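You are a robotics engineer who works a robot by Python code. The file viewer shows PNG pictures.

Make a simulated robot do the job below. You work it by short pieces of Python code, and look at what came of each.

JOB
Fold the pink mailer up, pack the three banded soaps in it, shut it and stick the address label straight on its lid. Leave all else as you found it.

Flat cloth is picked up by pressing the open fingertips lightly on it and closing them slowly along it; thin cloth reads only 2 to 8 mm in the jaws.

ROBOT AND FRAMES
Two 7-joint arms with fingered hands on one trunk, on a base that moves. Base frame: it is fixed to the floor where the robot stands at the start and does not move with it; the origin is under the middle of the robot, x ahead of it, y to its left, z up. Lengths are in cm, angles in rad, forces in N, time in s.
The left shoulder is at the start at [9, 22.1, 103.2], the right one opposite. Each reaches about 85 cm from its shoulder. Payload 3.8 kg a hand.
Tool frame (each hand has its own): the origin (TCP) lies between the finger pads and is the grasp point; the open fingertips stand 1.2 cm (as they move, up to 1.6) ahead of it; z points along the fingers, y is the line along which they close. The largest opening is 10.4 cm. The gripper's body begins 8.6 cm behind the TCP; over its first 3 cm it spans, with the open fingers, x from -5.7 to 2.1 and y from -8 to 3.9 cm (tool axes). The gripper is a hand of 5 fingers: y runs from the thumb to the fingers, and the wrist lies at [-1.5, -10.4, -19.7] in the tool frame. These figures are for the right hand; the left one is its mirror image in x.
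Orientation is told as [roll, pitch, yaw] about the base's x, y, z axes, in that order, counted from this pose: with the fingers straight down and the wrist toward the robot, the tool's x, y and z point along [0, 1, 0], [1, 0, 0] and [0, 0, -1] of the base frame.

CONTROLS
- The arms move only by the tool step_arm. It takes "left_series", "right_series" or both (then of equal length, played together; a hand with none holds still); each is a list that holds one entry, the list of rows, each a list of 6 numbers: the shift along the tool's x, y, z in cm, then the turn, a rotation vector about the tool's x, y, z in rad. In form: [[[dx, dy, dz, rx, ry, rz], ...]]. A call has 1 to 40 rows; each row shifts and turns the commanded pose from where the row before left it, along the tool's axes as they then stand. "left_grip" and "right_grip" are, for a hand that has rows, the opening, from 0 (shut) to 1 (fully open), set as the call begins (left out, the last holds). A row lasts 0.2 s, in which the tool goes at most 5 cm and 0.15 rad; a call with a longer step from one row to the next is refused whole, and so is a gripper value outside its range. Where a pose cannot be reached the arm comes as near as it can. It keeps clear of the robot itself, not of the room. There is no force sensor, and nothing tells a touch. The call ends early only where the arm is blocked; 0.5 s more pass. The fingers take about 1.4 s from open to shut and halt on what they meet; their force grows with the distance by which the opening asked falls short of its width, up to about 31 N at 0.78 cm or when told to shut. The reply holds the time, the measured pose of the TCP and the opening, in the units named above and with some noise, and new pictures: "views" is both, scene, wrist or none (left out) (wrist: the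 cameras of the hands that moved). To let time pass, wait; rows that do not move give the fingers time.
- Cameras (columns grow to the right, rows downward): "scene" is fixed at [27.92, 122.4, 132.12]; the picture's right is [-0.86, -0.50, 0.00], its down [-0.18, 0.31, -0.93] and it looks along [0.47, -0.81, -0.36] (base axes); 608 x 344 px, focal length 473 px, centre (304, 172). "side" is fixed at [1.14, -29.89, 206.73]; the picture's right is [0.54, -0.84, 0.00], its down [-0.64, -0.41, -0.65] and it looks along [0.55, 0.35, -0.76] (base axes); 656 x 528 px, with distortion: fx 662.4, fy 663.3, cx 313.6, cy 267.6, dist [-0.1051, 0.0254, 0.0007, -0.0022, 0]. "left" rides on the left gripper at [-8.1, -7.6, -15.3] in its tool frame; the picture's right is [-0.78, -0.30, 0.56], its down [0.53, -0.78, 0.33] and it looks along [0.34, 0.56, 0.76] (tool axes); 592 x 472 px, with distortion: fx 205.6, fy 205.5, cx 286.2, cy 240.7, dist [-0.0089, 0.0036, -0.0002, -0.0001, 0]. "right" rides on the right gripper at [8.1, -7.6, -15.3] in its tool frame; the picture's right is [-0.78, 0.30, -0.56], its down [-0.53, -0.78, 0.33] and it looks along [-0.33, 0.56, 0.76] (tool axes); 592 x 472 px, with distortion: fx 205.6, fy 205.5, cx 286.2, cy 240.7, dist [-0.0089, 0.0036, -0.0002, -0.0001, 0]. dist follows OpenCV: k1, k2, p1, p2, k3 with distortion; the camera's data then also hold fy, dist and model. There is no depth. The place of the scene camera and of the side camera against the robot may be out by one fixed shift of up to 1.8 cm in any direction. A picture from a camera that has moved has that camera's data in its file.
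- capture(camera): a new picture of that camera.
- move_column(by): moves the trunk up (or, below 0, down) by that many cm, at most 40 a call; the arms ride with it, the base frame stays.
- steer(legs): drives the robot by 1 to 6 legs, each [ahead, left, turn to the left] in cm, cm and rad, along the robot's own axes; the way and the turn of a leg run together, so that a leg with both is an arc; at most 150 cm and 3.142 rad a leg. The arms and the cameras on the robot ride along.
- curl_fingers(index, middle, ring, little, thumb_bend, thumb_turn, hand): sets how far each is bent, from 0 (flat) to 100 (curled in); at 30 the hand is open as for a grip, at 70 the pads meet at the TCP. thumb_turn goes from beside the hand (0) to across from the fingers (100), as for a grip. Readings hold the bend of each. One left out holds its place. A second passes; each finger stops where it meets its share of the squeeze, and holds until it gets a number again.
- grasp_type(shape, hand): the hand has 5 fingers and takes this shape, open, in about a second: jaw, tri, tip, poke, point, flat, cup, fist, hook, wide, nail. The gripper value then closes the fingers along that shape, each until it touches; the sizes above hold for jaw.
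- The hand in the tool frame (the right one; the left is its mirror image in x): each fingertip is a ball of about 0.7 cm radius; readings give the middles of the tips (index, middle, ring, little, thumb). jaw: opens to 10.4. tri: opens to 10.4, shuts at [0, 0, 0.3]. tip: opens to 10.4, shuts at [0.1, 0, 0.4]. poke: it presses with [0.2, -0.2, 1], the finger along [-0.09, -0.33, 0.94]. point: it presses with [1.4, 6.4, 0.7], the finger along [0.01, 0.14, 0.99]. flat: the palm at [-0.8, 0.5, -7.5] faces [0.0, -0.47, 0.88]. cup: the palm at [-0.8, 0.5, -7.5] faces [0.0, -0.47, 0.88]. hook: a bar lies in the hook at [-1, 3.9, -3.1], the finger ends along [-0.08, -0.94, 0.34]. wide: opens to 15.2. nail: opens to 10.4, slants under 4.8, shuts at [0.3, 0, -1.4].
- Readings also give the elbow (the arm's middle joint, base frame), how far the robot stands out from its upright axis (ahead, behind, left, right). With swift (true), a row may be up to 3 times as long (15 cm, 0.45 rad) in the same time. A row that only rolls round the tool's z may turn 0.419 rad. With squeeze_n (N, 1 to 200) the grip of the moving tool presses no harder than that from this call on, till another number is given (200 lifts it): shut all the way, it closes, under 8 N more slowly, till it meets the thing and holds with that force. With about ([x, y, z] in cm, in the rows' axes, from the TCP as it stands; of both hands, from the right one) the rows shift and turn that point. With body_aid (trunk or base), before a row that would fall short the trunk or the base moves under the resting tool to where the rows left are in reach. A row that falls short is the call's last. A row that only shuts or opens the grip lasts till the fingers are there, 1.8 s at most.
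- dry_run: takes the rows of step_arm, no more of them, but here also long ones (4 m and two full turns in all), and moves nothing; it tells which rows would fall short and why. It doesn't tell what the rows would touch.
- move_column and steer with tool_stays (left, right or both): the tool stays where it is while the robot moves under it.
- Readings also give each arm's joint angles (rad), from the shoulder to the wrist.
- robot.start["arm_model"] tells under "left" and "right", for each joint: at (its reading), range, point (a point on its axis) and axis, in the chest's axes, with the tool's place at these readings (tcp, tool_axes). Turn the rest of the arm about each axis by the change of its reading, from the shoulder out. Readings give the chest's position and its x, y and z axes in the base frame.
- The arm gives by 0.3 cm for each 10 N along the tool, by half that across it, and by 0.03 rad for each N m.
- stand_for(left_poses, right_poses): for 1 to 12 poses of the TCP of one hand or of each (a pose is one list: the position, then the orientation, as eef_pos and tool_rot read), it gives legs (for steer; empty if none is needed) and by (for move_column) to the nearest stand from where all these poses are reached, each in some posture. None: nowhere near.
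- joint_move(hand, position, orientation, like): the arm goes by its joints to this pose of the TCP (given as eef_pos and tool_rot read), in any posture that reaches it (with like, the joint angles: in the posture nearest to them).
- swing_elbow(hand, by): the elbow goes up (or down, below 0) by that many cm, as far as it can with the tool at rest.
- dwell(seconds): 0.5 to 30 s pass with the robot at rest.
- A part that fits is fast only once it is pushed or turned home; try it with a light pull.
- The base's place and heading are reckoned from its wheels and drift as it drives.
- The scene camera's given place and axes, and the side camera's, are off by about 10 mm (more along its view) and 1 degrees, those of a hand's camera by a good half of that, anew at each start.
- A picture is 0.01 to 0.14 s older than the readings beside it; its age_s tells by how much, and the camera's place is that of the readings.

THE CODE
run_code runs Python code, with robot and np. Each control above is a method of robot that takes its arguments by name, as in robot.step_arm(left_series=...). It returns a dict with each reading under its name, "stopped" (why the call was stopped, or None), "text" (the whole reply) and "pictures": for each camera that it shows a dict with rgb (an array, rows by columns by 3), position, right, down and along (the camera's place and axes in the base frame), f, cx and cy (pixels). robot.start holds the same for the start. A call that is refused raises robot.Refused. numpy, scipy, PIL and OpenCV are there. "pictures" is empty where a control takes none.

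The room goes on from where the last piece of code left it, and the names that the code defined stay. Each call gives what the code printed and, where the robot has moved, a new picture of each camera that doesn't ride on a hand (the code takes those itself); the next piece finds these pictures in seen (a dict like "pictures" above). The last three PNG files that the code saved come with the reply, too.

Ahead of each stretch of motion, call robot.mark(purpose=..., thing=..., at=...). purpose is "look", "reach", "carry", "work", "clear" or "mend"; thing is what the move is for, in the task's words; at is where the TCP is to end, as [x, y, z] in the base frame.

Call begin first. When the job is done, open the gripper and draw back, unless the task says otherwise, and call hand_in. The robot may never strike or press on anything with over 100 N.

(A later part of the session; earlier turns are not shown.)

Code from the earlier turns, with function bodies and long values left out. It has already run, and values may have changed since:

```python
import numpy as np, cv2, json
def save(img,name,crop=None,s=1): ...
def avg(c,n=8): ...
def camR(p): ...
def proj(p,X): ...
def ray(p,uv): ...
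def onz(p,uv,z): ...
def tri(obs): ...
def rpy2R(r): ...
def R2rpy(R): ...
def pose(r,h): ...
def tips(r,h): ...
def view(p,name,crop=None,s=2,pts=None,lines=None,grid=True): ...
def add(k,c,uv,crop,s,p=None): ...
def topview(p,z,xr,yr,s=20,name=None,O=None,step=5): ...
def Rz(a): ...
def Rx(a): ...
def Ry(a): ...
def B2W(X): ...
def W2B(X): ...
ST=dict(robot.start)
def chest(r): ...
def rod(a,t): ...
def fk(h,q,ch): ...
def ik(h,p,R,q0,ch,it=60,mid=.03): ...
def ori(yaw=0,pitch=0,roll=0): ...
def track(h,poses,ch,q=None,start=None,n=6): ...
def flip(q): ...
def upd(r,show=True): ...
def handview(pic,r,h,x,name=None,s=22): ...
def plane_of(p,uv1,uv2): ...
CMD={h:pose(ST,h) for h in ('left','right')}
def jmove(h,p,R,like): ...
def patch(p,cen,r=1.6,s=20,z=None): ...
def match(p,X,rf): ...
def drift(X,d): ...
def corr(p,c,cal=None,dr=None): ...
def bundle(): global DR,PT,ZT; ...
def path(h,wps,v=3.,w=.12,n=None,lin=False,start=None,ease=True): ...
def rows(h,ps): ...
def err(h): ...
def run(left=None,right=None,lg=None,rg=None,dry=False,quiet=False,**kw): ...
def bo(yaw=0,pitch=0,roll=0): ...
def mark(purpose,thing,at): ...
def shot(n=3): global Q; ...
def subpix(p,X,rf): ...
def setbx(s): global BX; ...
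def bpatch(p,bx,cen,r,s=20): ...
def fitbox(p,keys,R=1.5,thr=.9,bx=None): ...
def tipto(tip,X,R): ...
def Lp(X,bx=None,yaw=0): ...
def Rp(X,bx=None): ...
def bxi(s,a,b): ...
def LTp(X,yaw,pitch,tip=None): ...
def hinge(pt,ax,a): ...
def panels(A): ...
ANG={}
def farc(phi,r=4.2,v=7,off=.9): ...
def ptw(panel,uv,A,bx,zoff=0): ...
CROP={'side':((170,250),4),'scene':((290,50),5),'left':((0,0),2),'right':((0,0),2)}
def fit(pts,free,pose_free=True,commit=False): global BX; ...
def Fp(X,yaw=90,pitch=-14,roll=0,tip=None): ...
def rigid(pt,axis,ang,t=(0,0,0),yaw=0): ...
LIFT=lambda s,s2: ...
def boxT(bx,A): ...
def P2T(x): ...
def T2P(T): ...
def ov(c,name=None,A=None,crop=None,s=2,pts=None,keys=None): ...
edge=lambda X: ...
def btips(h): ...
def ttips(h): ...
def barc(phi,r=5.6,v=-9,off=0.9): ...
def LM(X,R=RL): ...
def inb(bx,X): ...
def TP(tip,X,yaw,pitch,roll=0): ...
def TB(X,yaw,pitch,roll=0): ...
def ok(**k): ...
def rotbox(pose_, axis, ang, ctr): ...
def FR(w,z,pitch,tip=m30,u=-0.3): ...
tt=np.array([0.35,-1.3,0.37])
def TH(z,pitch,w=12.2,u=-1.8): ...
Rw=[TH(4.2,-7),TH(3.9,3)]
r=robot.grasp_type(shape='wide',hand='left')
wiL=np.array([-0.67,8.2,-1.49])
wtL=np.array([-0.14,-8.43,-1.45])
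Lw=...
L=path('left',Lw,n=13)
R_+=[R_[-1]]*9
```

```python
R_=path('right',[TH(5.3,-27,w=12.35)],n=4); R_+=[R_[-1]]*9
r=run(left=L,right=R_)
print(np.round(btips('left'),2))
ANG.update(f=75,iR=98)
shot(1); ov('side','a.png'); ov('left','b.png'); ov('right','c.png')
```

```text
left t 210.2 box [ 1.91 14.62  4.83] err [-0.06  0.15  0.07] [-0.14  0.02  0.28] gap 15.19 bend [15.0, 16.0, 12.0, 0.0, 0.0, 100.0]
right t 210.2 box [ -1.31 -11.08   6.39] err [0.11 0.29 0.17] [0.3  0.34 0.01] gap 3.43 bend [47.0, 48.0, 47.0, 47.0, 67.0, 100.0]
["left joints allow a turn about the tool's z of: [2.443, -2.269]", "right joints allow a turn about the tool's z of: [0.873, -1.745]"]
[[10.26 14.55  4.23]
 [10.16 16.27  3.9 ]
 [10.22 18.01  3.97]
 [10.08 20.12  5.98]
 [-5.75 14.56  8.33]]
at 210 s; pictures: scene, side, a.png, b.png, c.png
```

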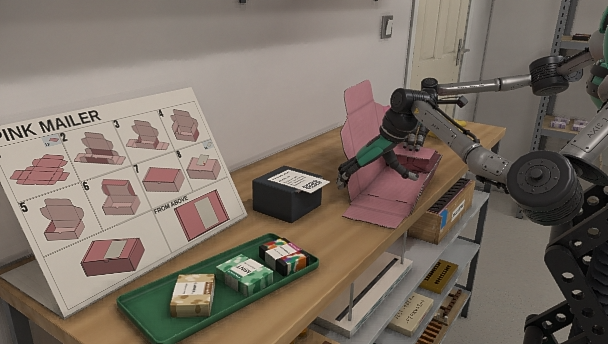

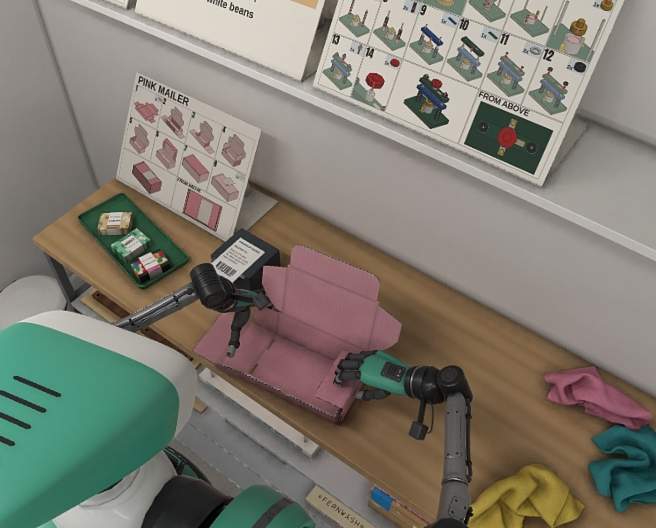

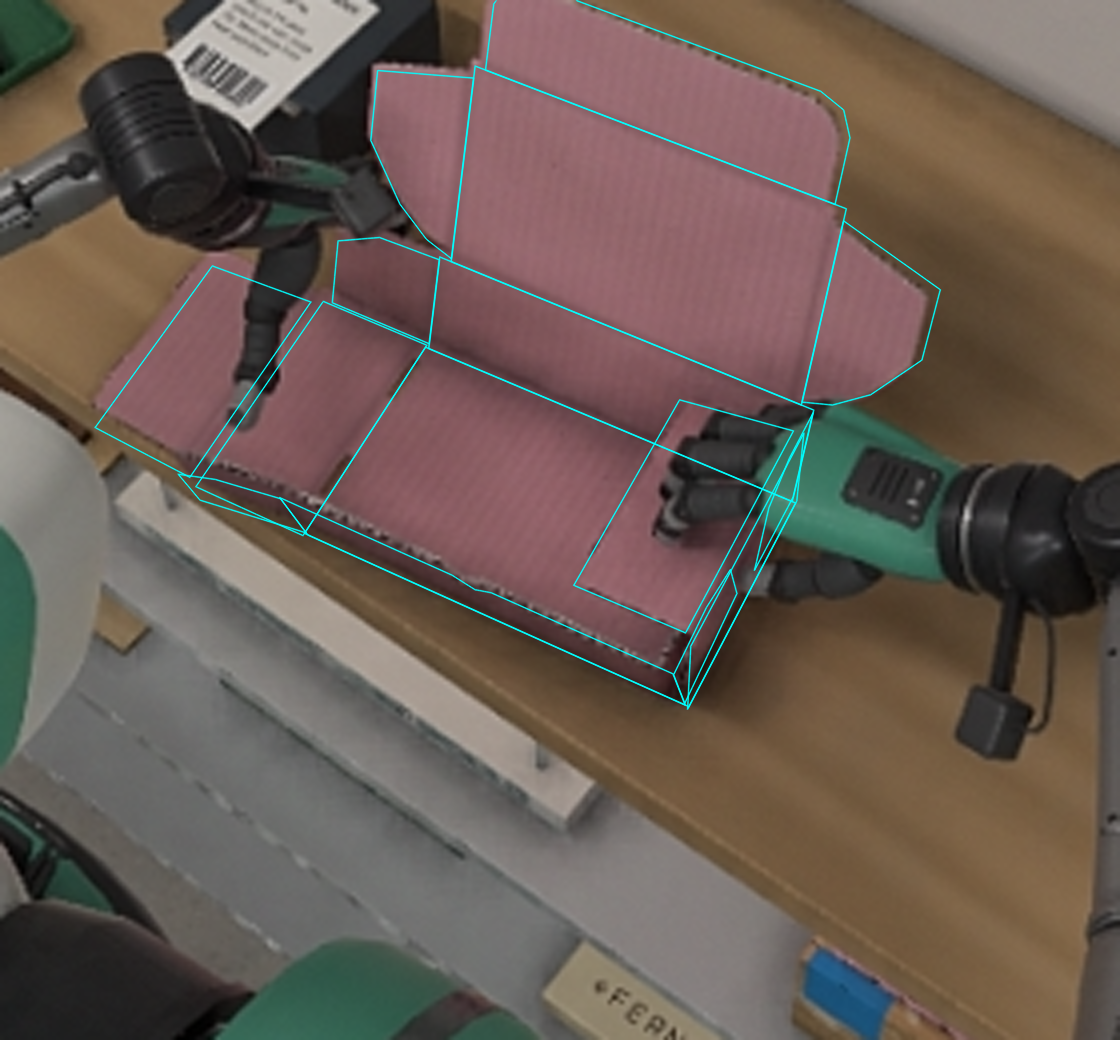

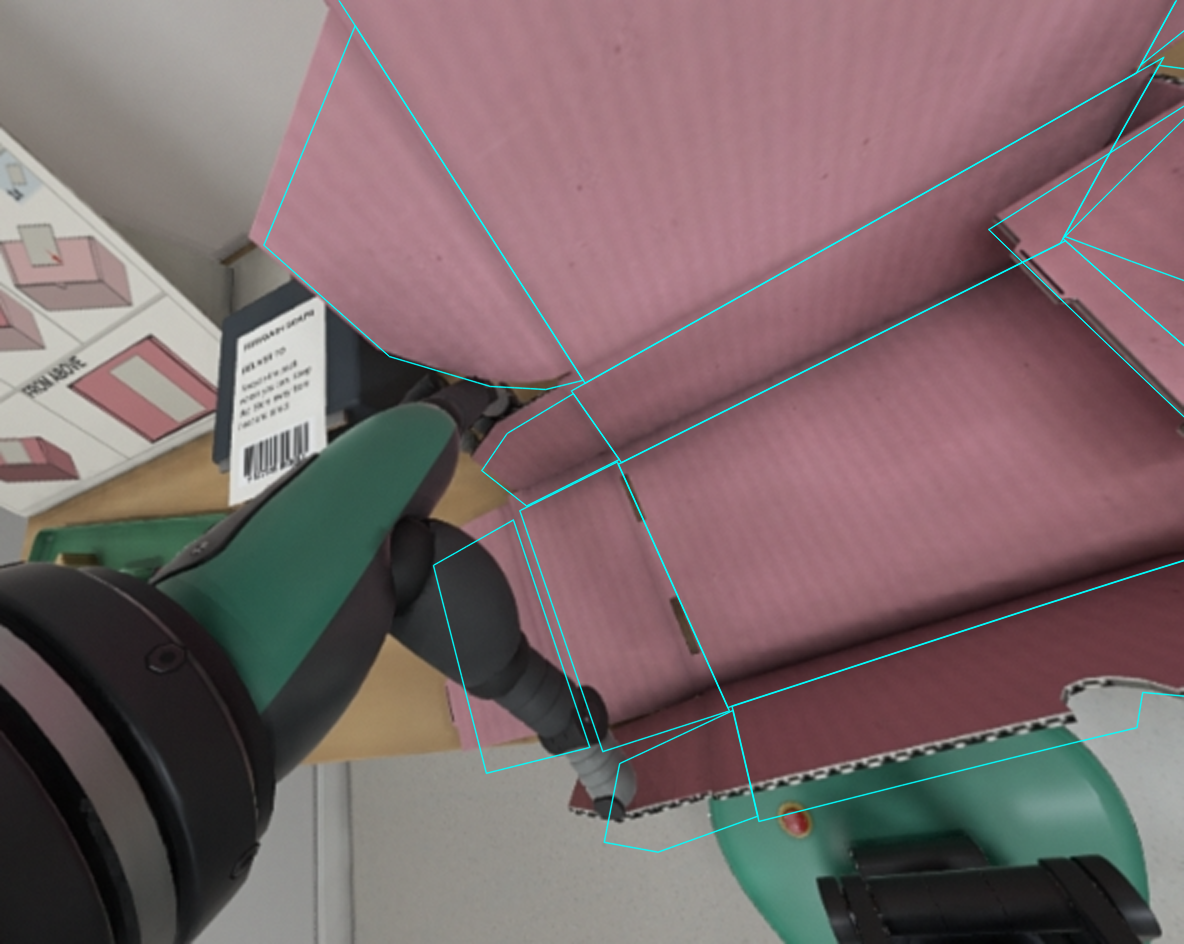

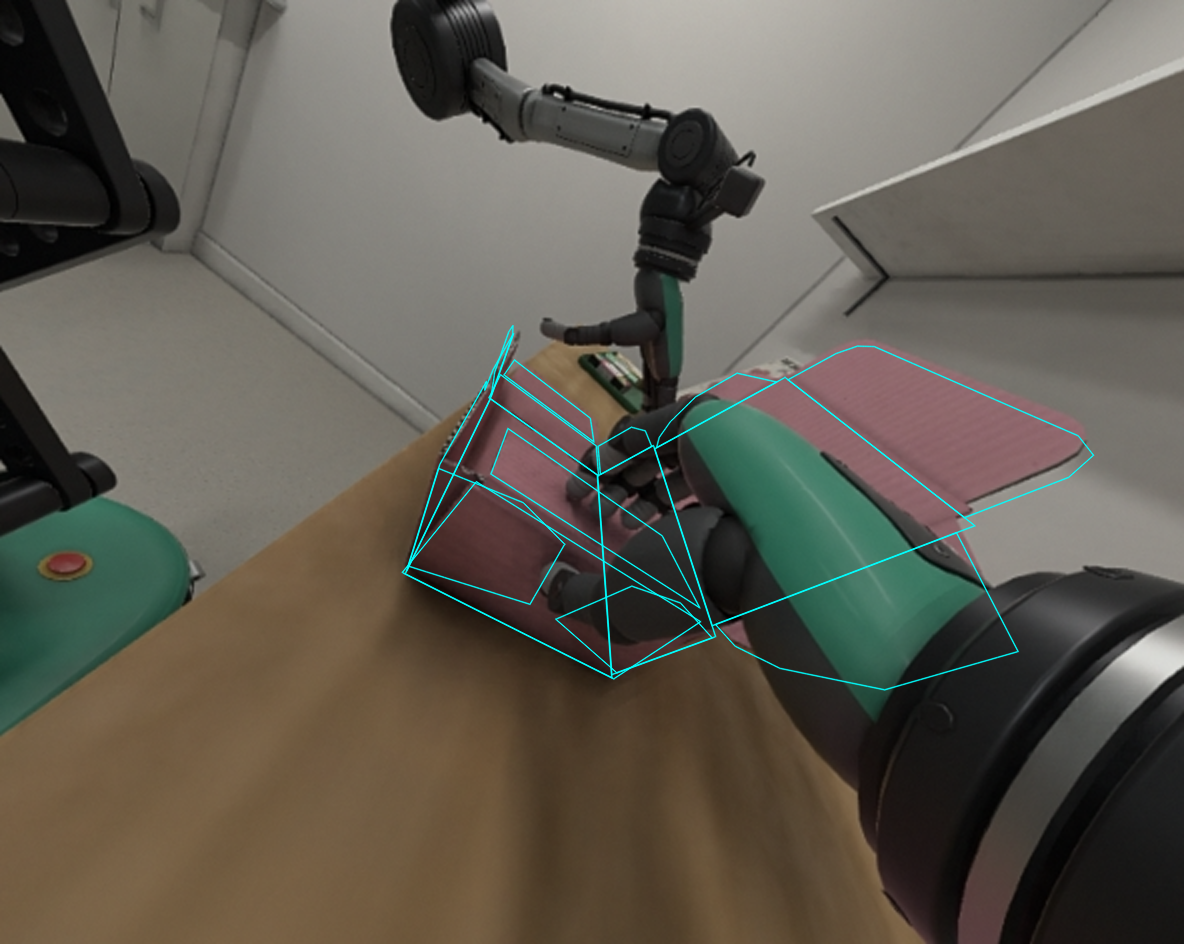

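```python
pts=[('left','floor',(3.5,10.67),(632,498)),('left','floor',(-3.5,10.67),(686,626)),('left','iL',(-6.05,24.75),(465,748)),('left','f',(-13.1,11),(713,800)),('left','f',(-12.05,0),(1112,682)),('left','iR',(6.05,-24.75),(996,218)),
('side','iL',(6.05,24.75),(210,252)),('side','iL',(-6.05,24.75),(94,403)),('side','f',(-13.1,-11),(664,662)),('side','lid',(25.95,-10.3),(836,207)),('side','lid',(25.95,10.3),(470,60)),('side','floor',(-3.5,10.67),(339,472)),
('right','oR',(-6.75,-11.2),(407,578)),('right','oR',(-6.75,-17.85),(480,480)),('side','iR',(-6.05,-24.75),(577,588)),('left','efL',(-11.37,17.2),(571,808)),('left','ebL',(11.37,17.2),(472,455))]
fit(pts,['f','b','oR','iR','efL','ebL'],commit=True)
print(np.round(btips('left'),2)); print(np.round(btips('right'),2))
```

```text
[60.29 11.92 85.96] 3.85 {'f': np.float64(75.2), 'b': np.float64(74.7), 'oR': np.float64(82.4), 'iR': np.float64(107.0), 'efL': np.float64(-3.4), 'ebL': np.float64(-2.6)} res mm [1.4 0.6 3.1 3.1 9.7 0.6 3.9 1.  2.7 1.9 0.8 1.5 8.8 2.  2.7 0.2 0.8]
[[ 9.36 14.23  4.23]
 [ 9.21 15.95  3.9 ]
 [ 9.23 17.69  3.97]
 [ 9.01 19.79  5.98]
 [-6.64 13.76  8.33]]
[[ -2.09  -8.36   7.78]
 [ -0.5   -8.24   7.7 ]
 [  1.23  -8.36   8.04]
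 [  2.73  -8.64   9.24]
 [ -1.45 -12.61   5.56]]
at 210 s; pictures: none, as the robot has not moved
```

```python
import inspect
shot()
ov('side','a.png'); ov('scene','b.png'); ov('left','c.png')
for h in ('left','right'):
    print(h, btips(h).round(2), err(h), ST[h+'_tool_rot'], ST[h+'_bend'])
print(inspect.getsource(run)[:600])
```

```text
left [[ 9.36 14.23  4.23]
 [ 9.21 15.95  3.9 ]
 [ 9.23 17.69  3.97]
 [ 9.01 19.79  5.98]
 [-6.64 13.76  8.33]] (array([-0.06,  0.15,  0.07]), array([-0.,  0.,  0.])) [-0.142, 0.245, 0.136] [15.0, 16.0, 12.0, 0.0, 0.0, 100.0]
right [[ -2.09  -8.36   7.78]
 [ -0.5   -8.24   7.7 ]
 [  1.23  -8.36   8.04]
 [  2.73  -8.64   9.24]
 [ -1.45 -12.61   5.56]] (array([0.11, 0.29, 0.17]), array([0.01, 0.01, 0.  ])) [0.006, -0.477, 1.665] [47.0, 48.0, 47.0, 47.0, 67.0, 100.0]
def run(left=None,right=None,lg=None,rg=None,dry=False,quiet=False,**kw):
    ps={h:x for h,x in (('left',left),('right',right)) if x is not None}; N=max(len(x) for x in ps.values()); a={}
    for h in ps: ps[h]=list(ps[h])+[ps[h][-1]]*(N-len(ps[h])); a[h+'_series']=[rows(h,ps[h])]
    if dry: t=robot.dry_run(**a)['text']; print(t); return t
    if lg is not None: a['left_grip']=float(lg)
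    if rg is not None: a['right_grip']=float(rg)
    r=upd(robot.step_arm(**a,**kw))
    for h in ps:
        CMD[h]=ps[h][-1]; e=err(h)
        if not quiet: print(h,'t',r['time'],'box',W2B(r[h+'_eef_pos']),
at 210 s; pictures: a.png, b.png, c.png
```

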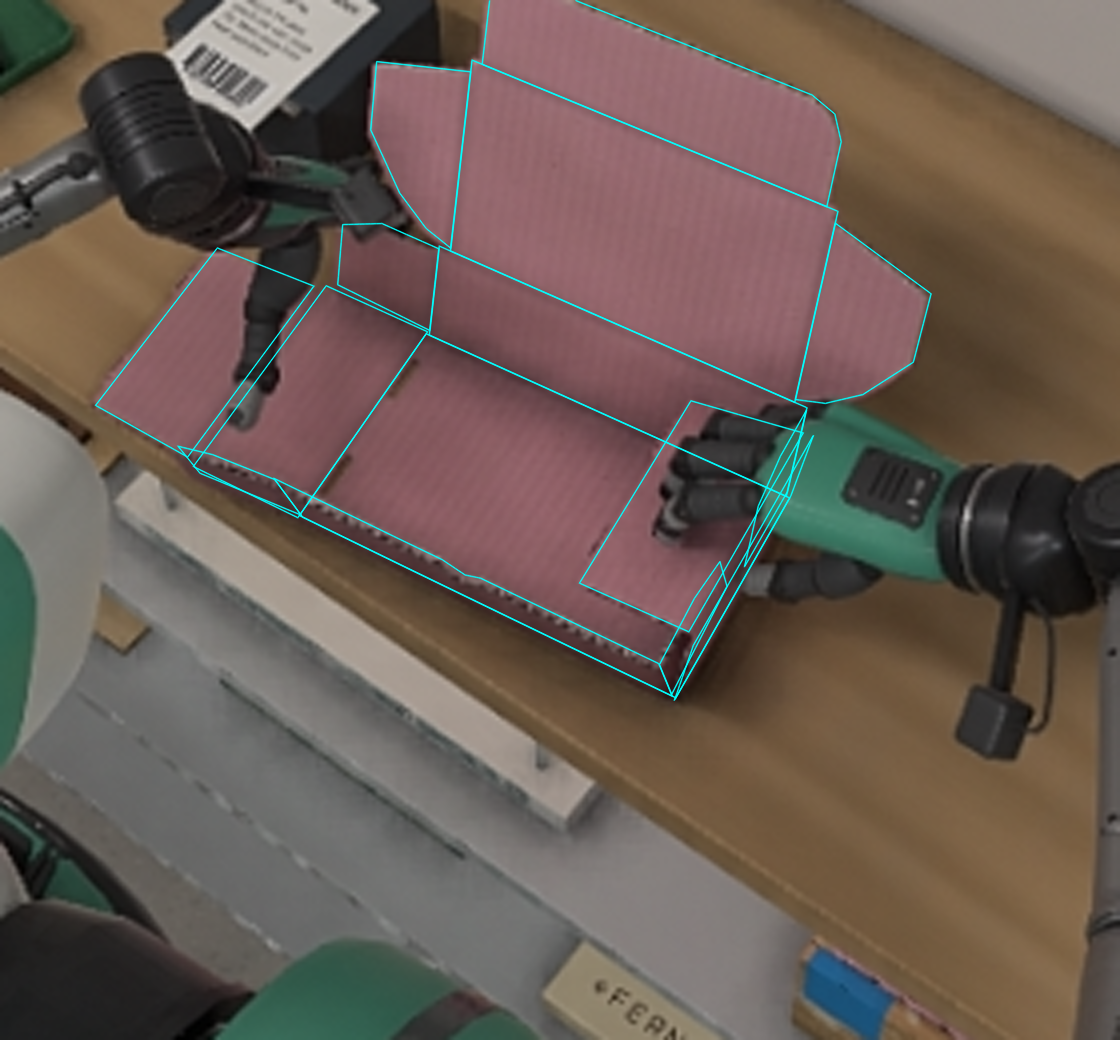

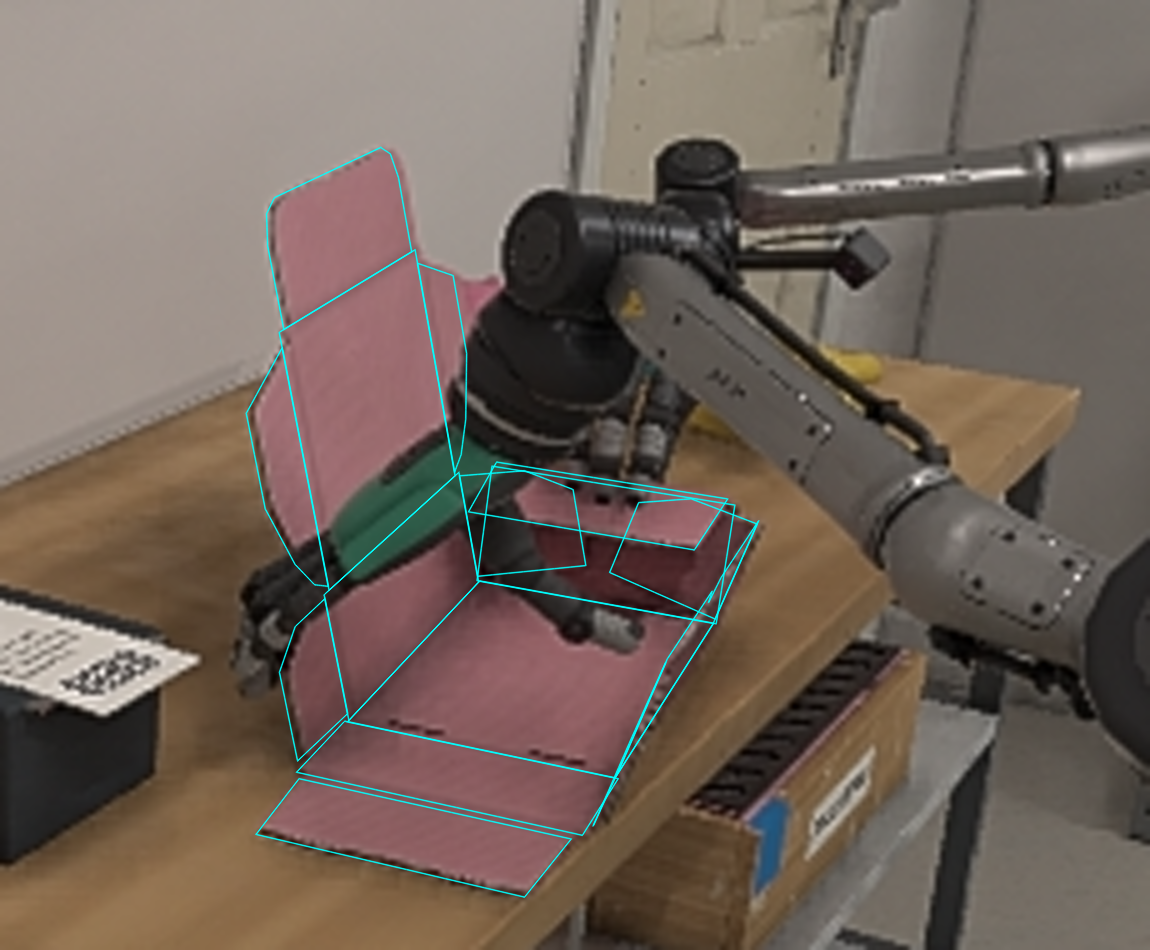

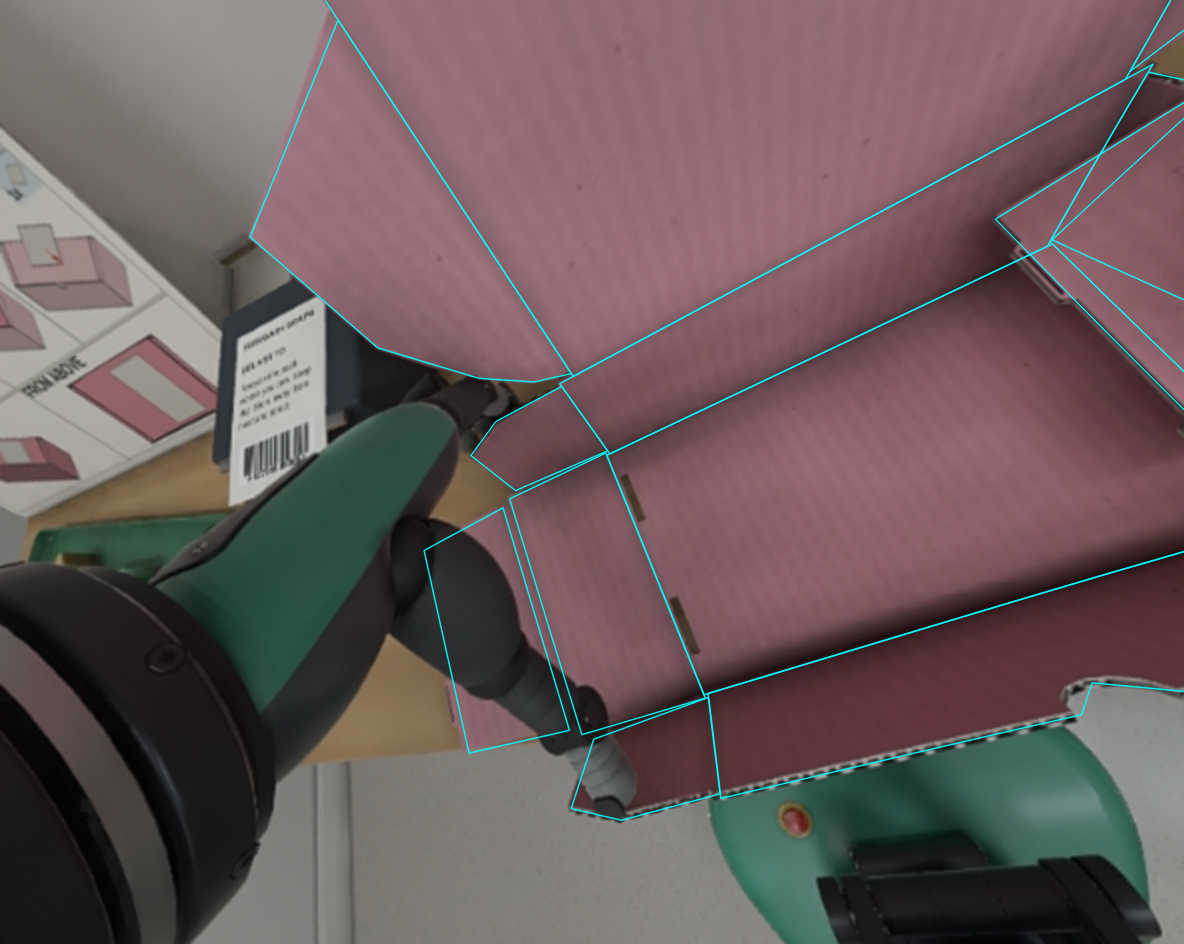

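```python
print(W2B(CMD['right'][0]+CMD['right'][1]@np.array(tt)), wiL, wtL, ttips('left').round(2))
L1=TP(wiL,[7.3,15.4,4.2],0,10,-6)
print(W2B(L1[0]+L1[1]@np.array(wtL)))
R1=TH(5.0,-22,w=12.4,u=-1.55)
pl=path('left',[L1],n=5); pr=path('right',[R1],n=3)
if ok(left=pl,right=pr):
    mark('work','pink mailer: stand the front and back walls up',L1[0])
    run(left=pl,right=pr)
    shot(); ov('side','a.png'); ov('scene','b.png'); ov('left','c.png')
    print(btips('left').round(2)); print(btips('right').round(2))
```

```text
[ -1.9  -13.01   5.3 ] [-0.67  8.2  -1.49] [-0.14 -8.43 -1.45] [[-0.59  8.24 -1.37]
 [ 1.16  8.29 -1.29]
 [ 2.86  8.4  -1.64]
 [ 4.68  7.85 -3.85]
 [ 0.02 -8.27 -1.56]]
[-9.09 15.92  6.99]
every row is in reach
left fingertips at the last pose, as now bent (base frame): [[66.5, 27.9, 90.0], [66.4, 29.6, 89.7], [66.4, 31.4, 89.9], [66.0, 33.3, 91.9], [50.2, 27.4, 92.9]]
right fingertips at the last pose, as now bent (base frame): [[59.0, 4.2, 92.9], [60.7, 4.2, 92.8], [62.4, 4.3, 93.2], [63.9, 4.2, 94.4], [59.8, -0.4, 91.1]]
left t 211.7 box [-1.06 16.    3.95] err [-0.02  0.09 -0.15] [-0.08  0.08  0.4 ] gap 15.19 bend [14.0, 16.0, 12.0, 0.0, 0.0, 100.0]
right t 211.7 box [ -1.06 -11.29   5.97] err [0.13 0.05 0.14] [ 0.18 -0.09 -0.1 ] gap 3.25 bend [47.0, 47.0, 47.0, 47.0, 65.0, 100.0]
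["left joints allow a turn about the tool's z of: [3.491, -2.269]", "right joints allow a turn about the tool's z of: [0.873, -1.745]"]
[[ 7.3  15.62  3.91]
 [ 7.29 17.35  3.64]
 [ 7.42 19.08  3.79]
 [ 7.22 21.12  5.86]
 [-8.93 16.13  6.92]]
[[ -1.61  -7.79   7.05]
 [ -0.01  -7.65   6.89]
 [  1.71  -7.86   7.34]
 [  3.19  -8.09   8.57]
 [ -1.15 -12.15   5.5 ]]
at 212 s; pictures: scene, side, a.png, b.png, c.png
```

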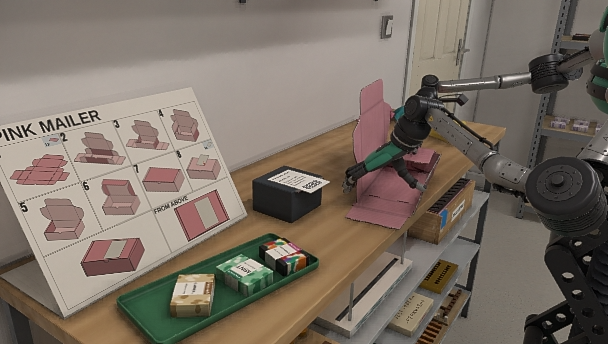

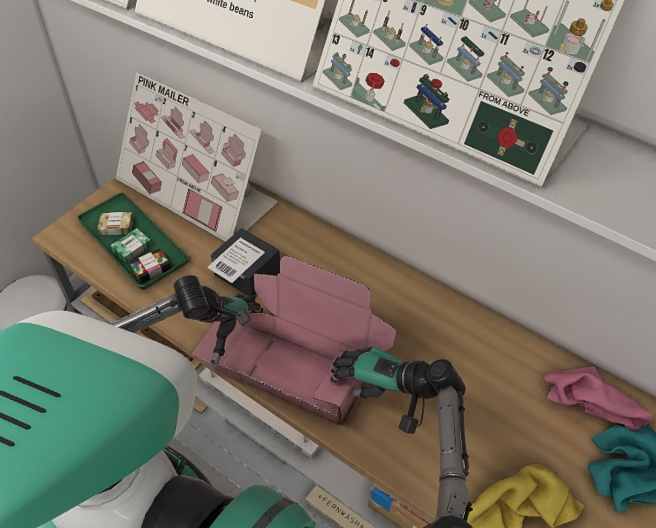

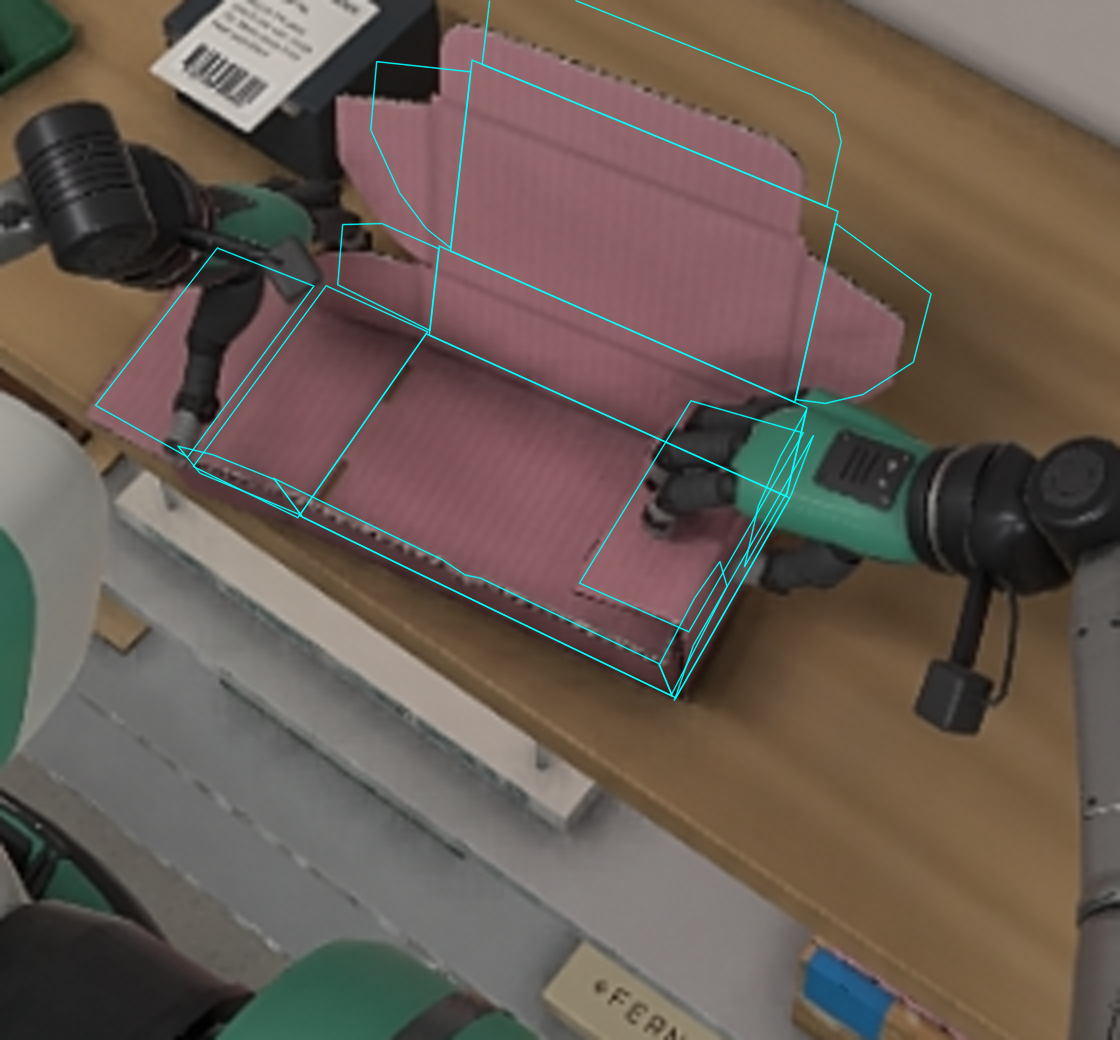

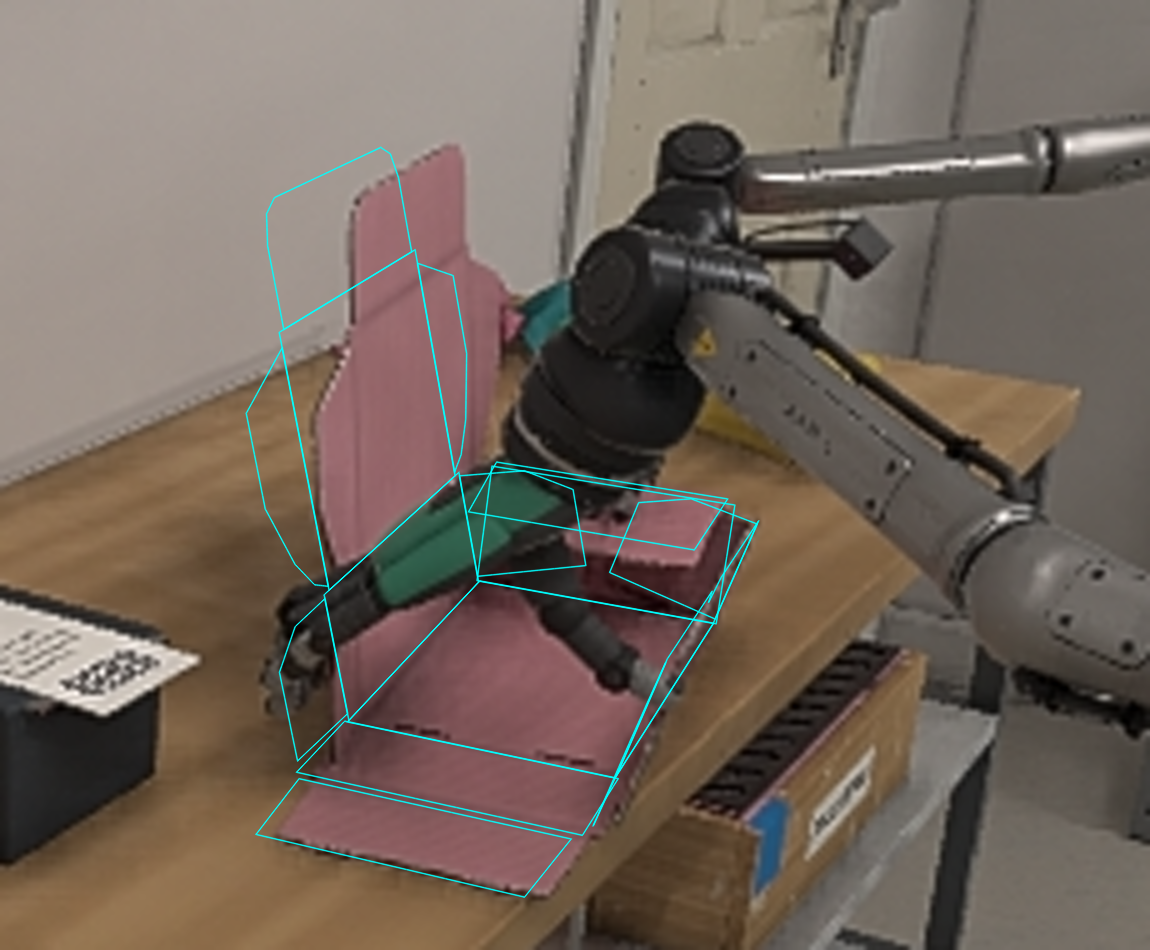

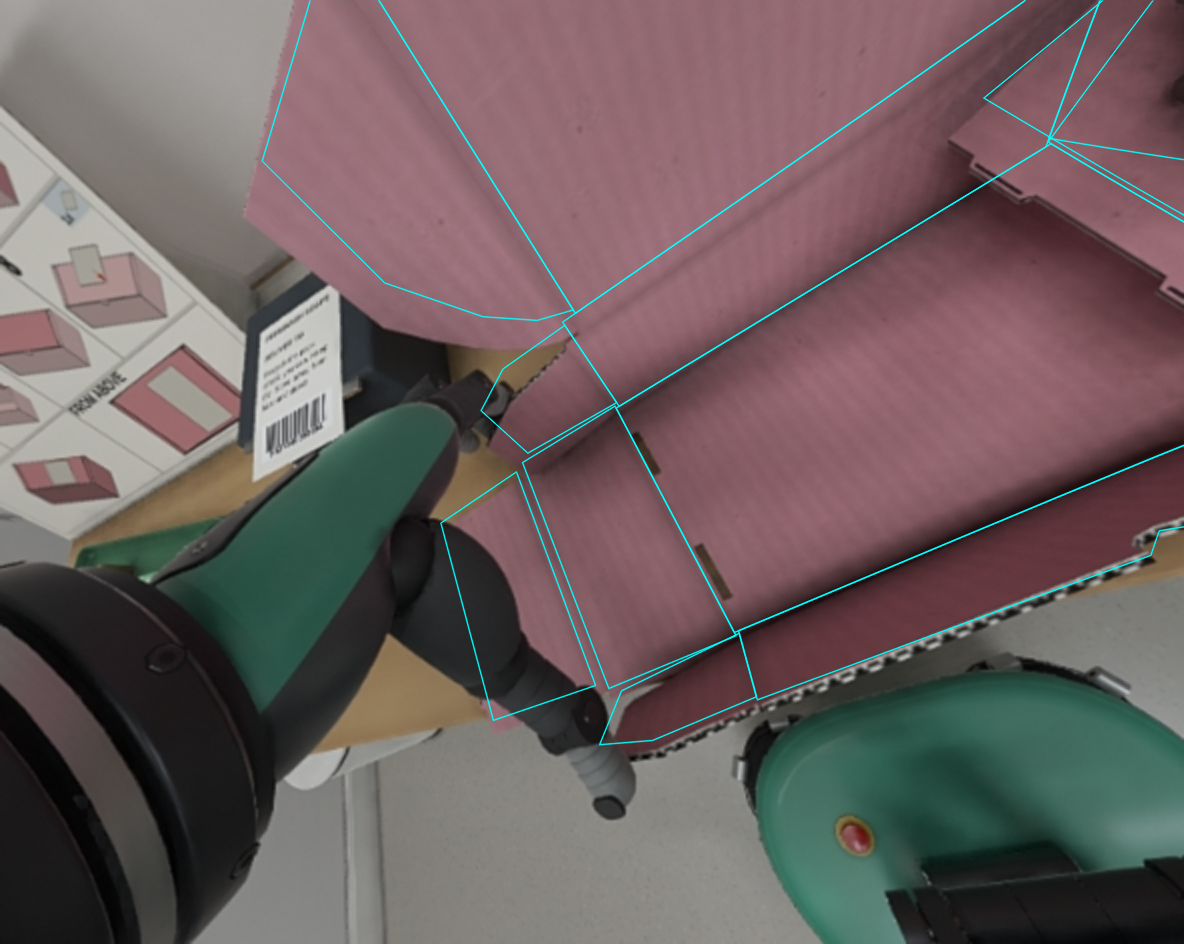

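```python
print(CROP)
view(Q['left'],'a.png',(200,150,420,420),4)
view(Q['right'],'b.png',None,2)
view(Q['side'],'c.png',(170,250,450,510),4)
```

```text
{'side': ((170, 250), 4), 'scene': ((290, 50), 5), 'left': ((0, 0), 2), 'right': ((0, 0), 2), 'side2': ((220, 250), 4)}
at 212 s; pictures: a.png, b.png, c.png
```

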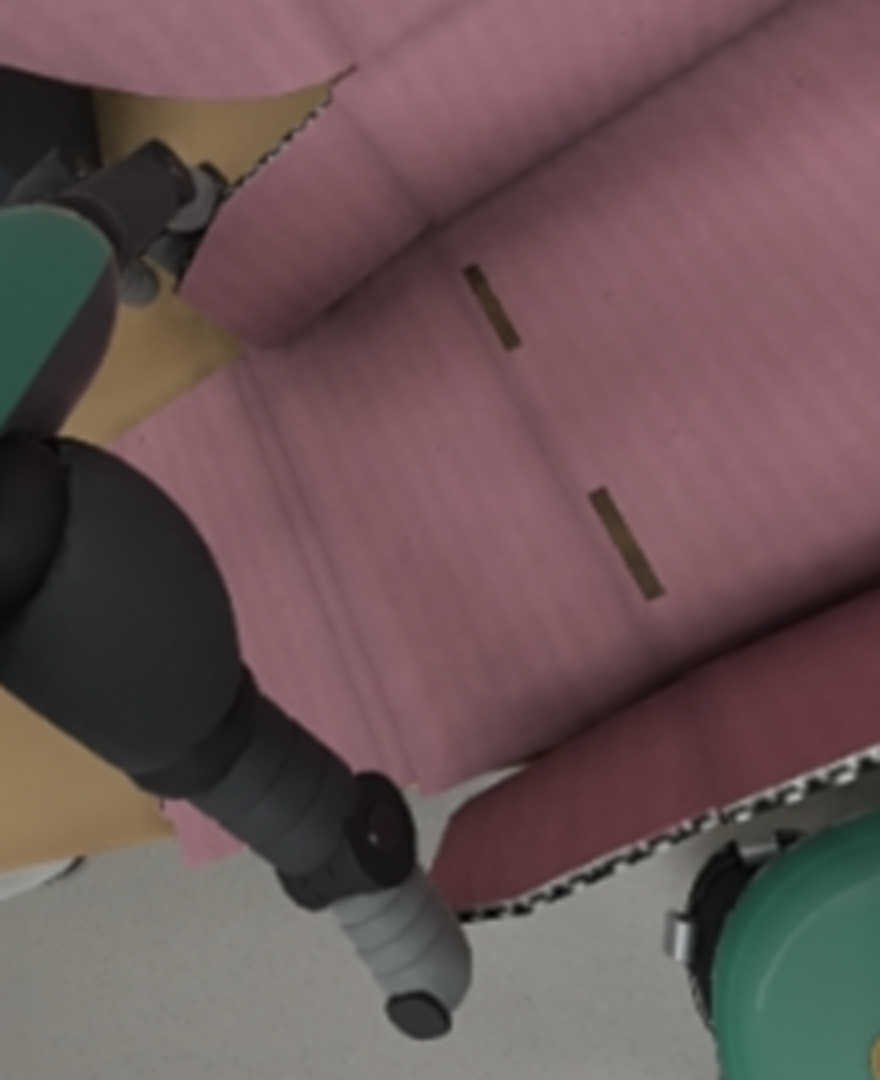

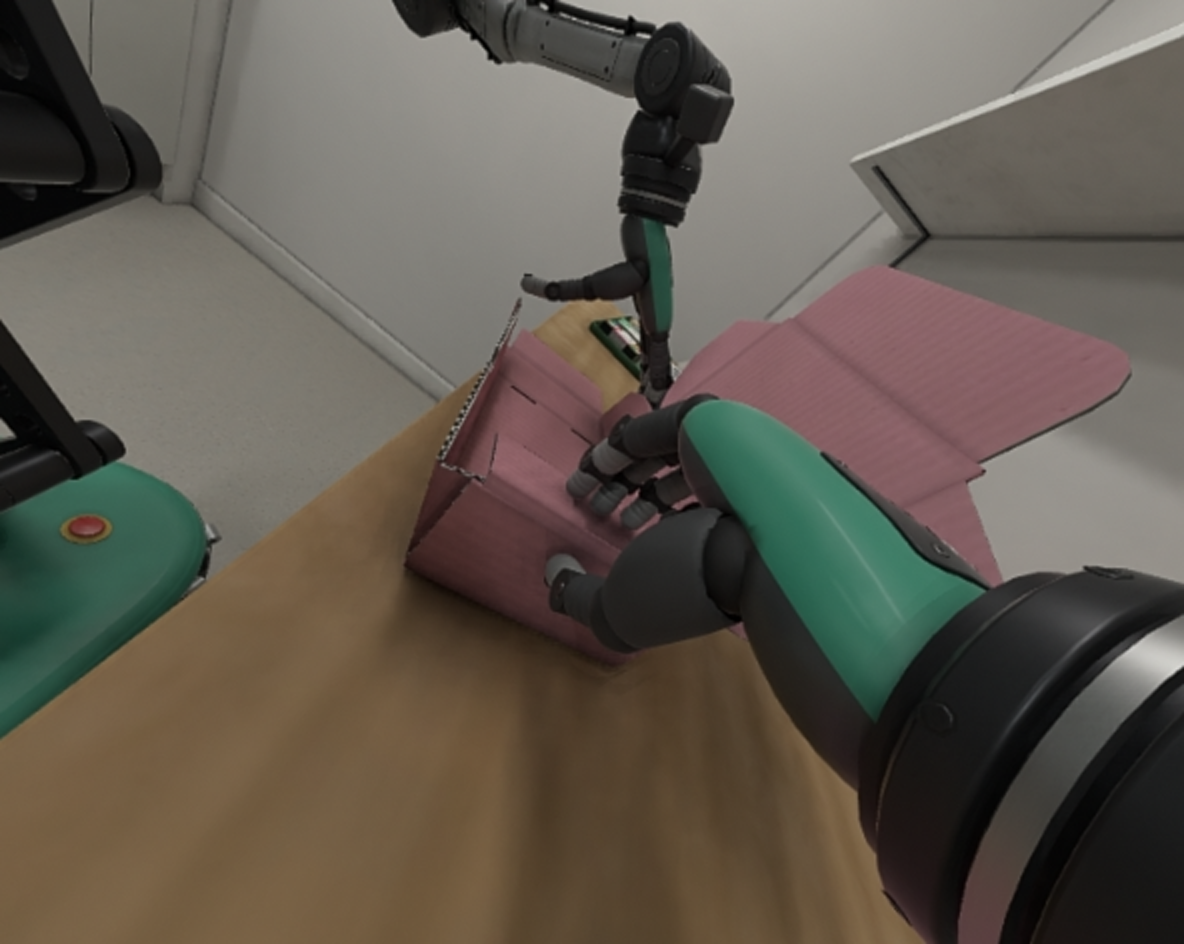

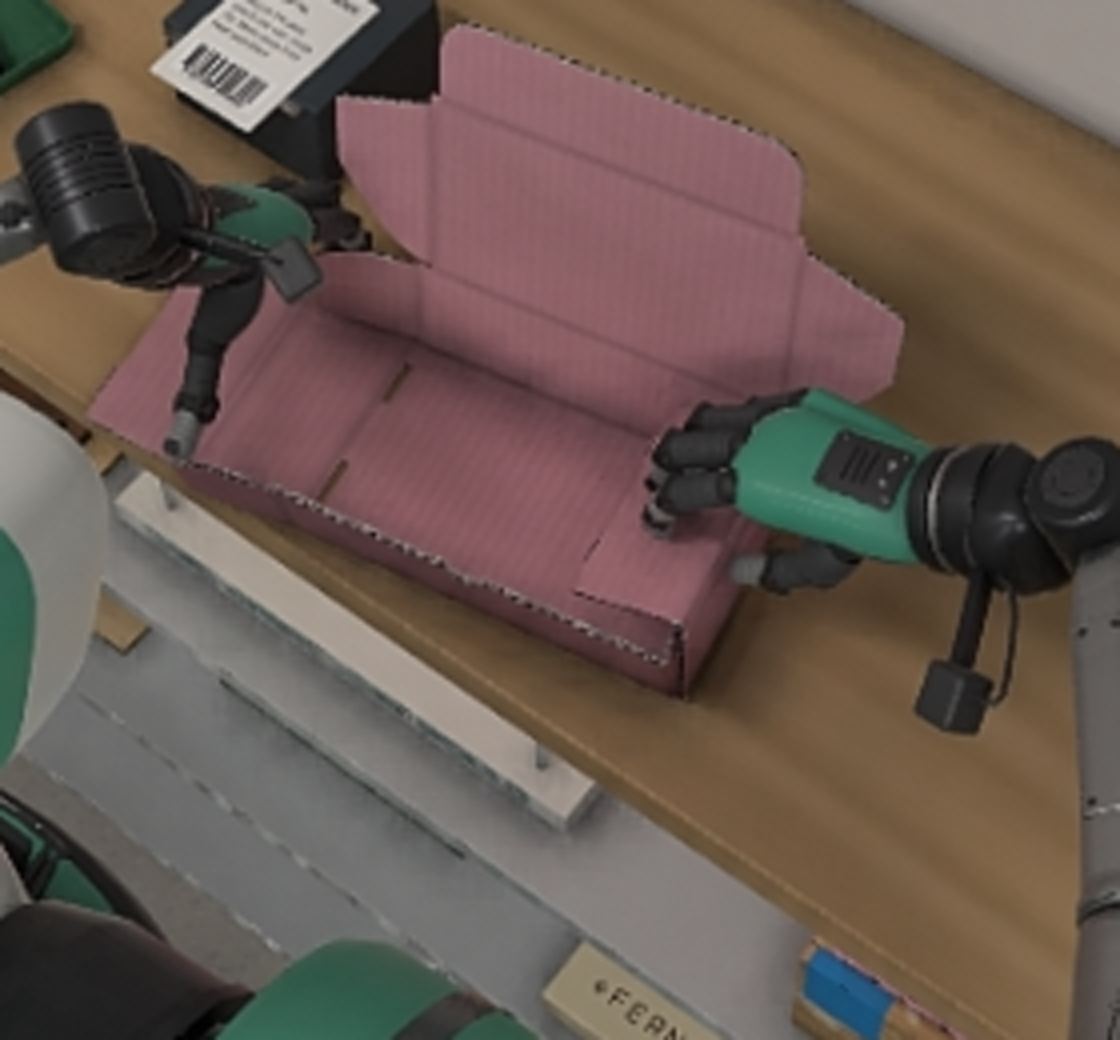

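```python
L4=lambda x,y:(2*(200+x/4),2*(150+y/4))
pts=[('side','dL',(23.4,15.8),(337,97)),('side','dR',(23.4,-15.8),(903,322)),('side','lid',(25.95,-10.3),(804,238)),
('side','floor',(3.5,10.67),(398,383)),('side','floor',(-3.5,10.67),(334,479)),('side','floor',(-6.75,-11.3),(686,698)),
('side','f',(-13.1,-11),(668,662)),('side','iR',(-6.05,-24.75),(574,593)),('side','iL',(-6.05,24.75),(89,416)),('side','oR',(-6.75,-17.85),(682,625)),
('left','floor',(3.5,10.67),L4(492,307)),('left','floor',(-3.5,10.67),L4(627,543)),('left','oL',(-6.75,17.85),L4(422,795)),
('left','iR',(6.05,-24.75),(948,141)),('left','dL',(23.4,15.8),(245,215)),('left','ebL',(11.37,17.2),L4(180,293)),('left','f',(-13.1,11),L4(718,812)),
('right','oR',(-6.75,-17.85),(478,480)),('right','floor',(-6.75,-11.3),(405,565)),('right','f',(-13.1,-11),(440,461)),('right','efL',(-11.37,17.2),(520,298)),('right','iR',(-6.05,-24.75),(497,434))]
fit(pts,['f','b','oR','iR','ebL','efL','lid'],commit=True)
ov('left','a.png'); ov('right','b.png')
print(btips('left').round(2)); print(btips('right').round(2))
```

```text
[60.19 12.02 85.96] 5.24 {'f': np.float64(76.2), 'b': np.float64(91.2), 'oR': np.float64(88.2), 'iR': np.float64(111.4), 'ebL': np.float64(2.5), 'efL': np.float64(-7.5), 'lid': np.float64(-11.4)} res mm [0.7 1.  2.6 0.7 0.4 3.9 2.6 1.6 0.7 5.4 0.5 0.3 1.5 0.9 0.5 1.6 2.1 0.7 1.  2.  5.4 1.2]
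[[ 7.78 15.33  3.91]
 [ 7.81 17.06  3.64]
 [ 7.98 18.79  3.79]
 [ 7.82 20.83  5.86]
 [-8.44 16.24  6.92]]
[[ -1.7   -7.85   7.05]
 [ -0.1   -7.75   6.89]
 [  1.61  -8.01   7.34]
 [  3.08  -8.27   8.57]
 [ -1.35 -12.23   5.5 ]]
at 212 s; pictures: a.png, b.png
```

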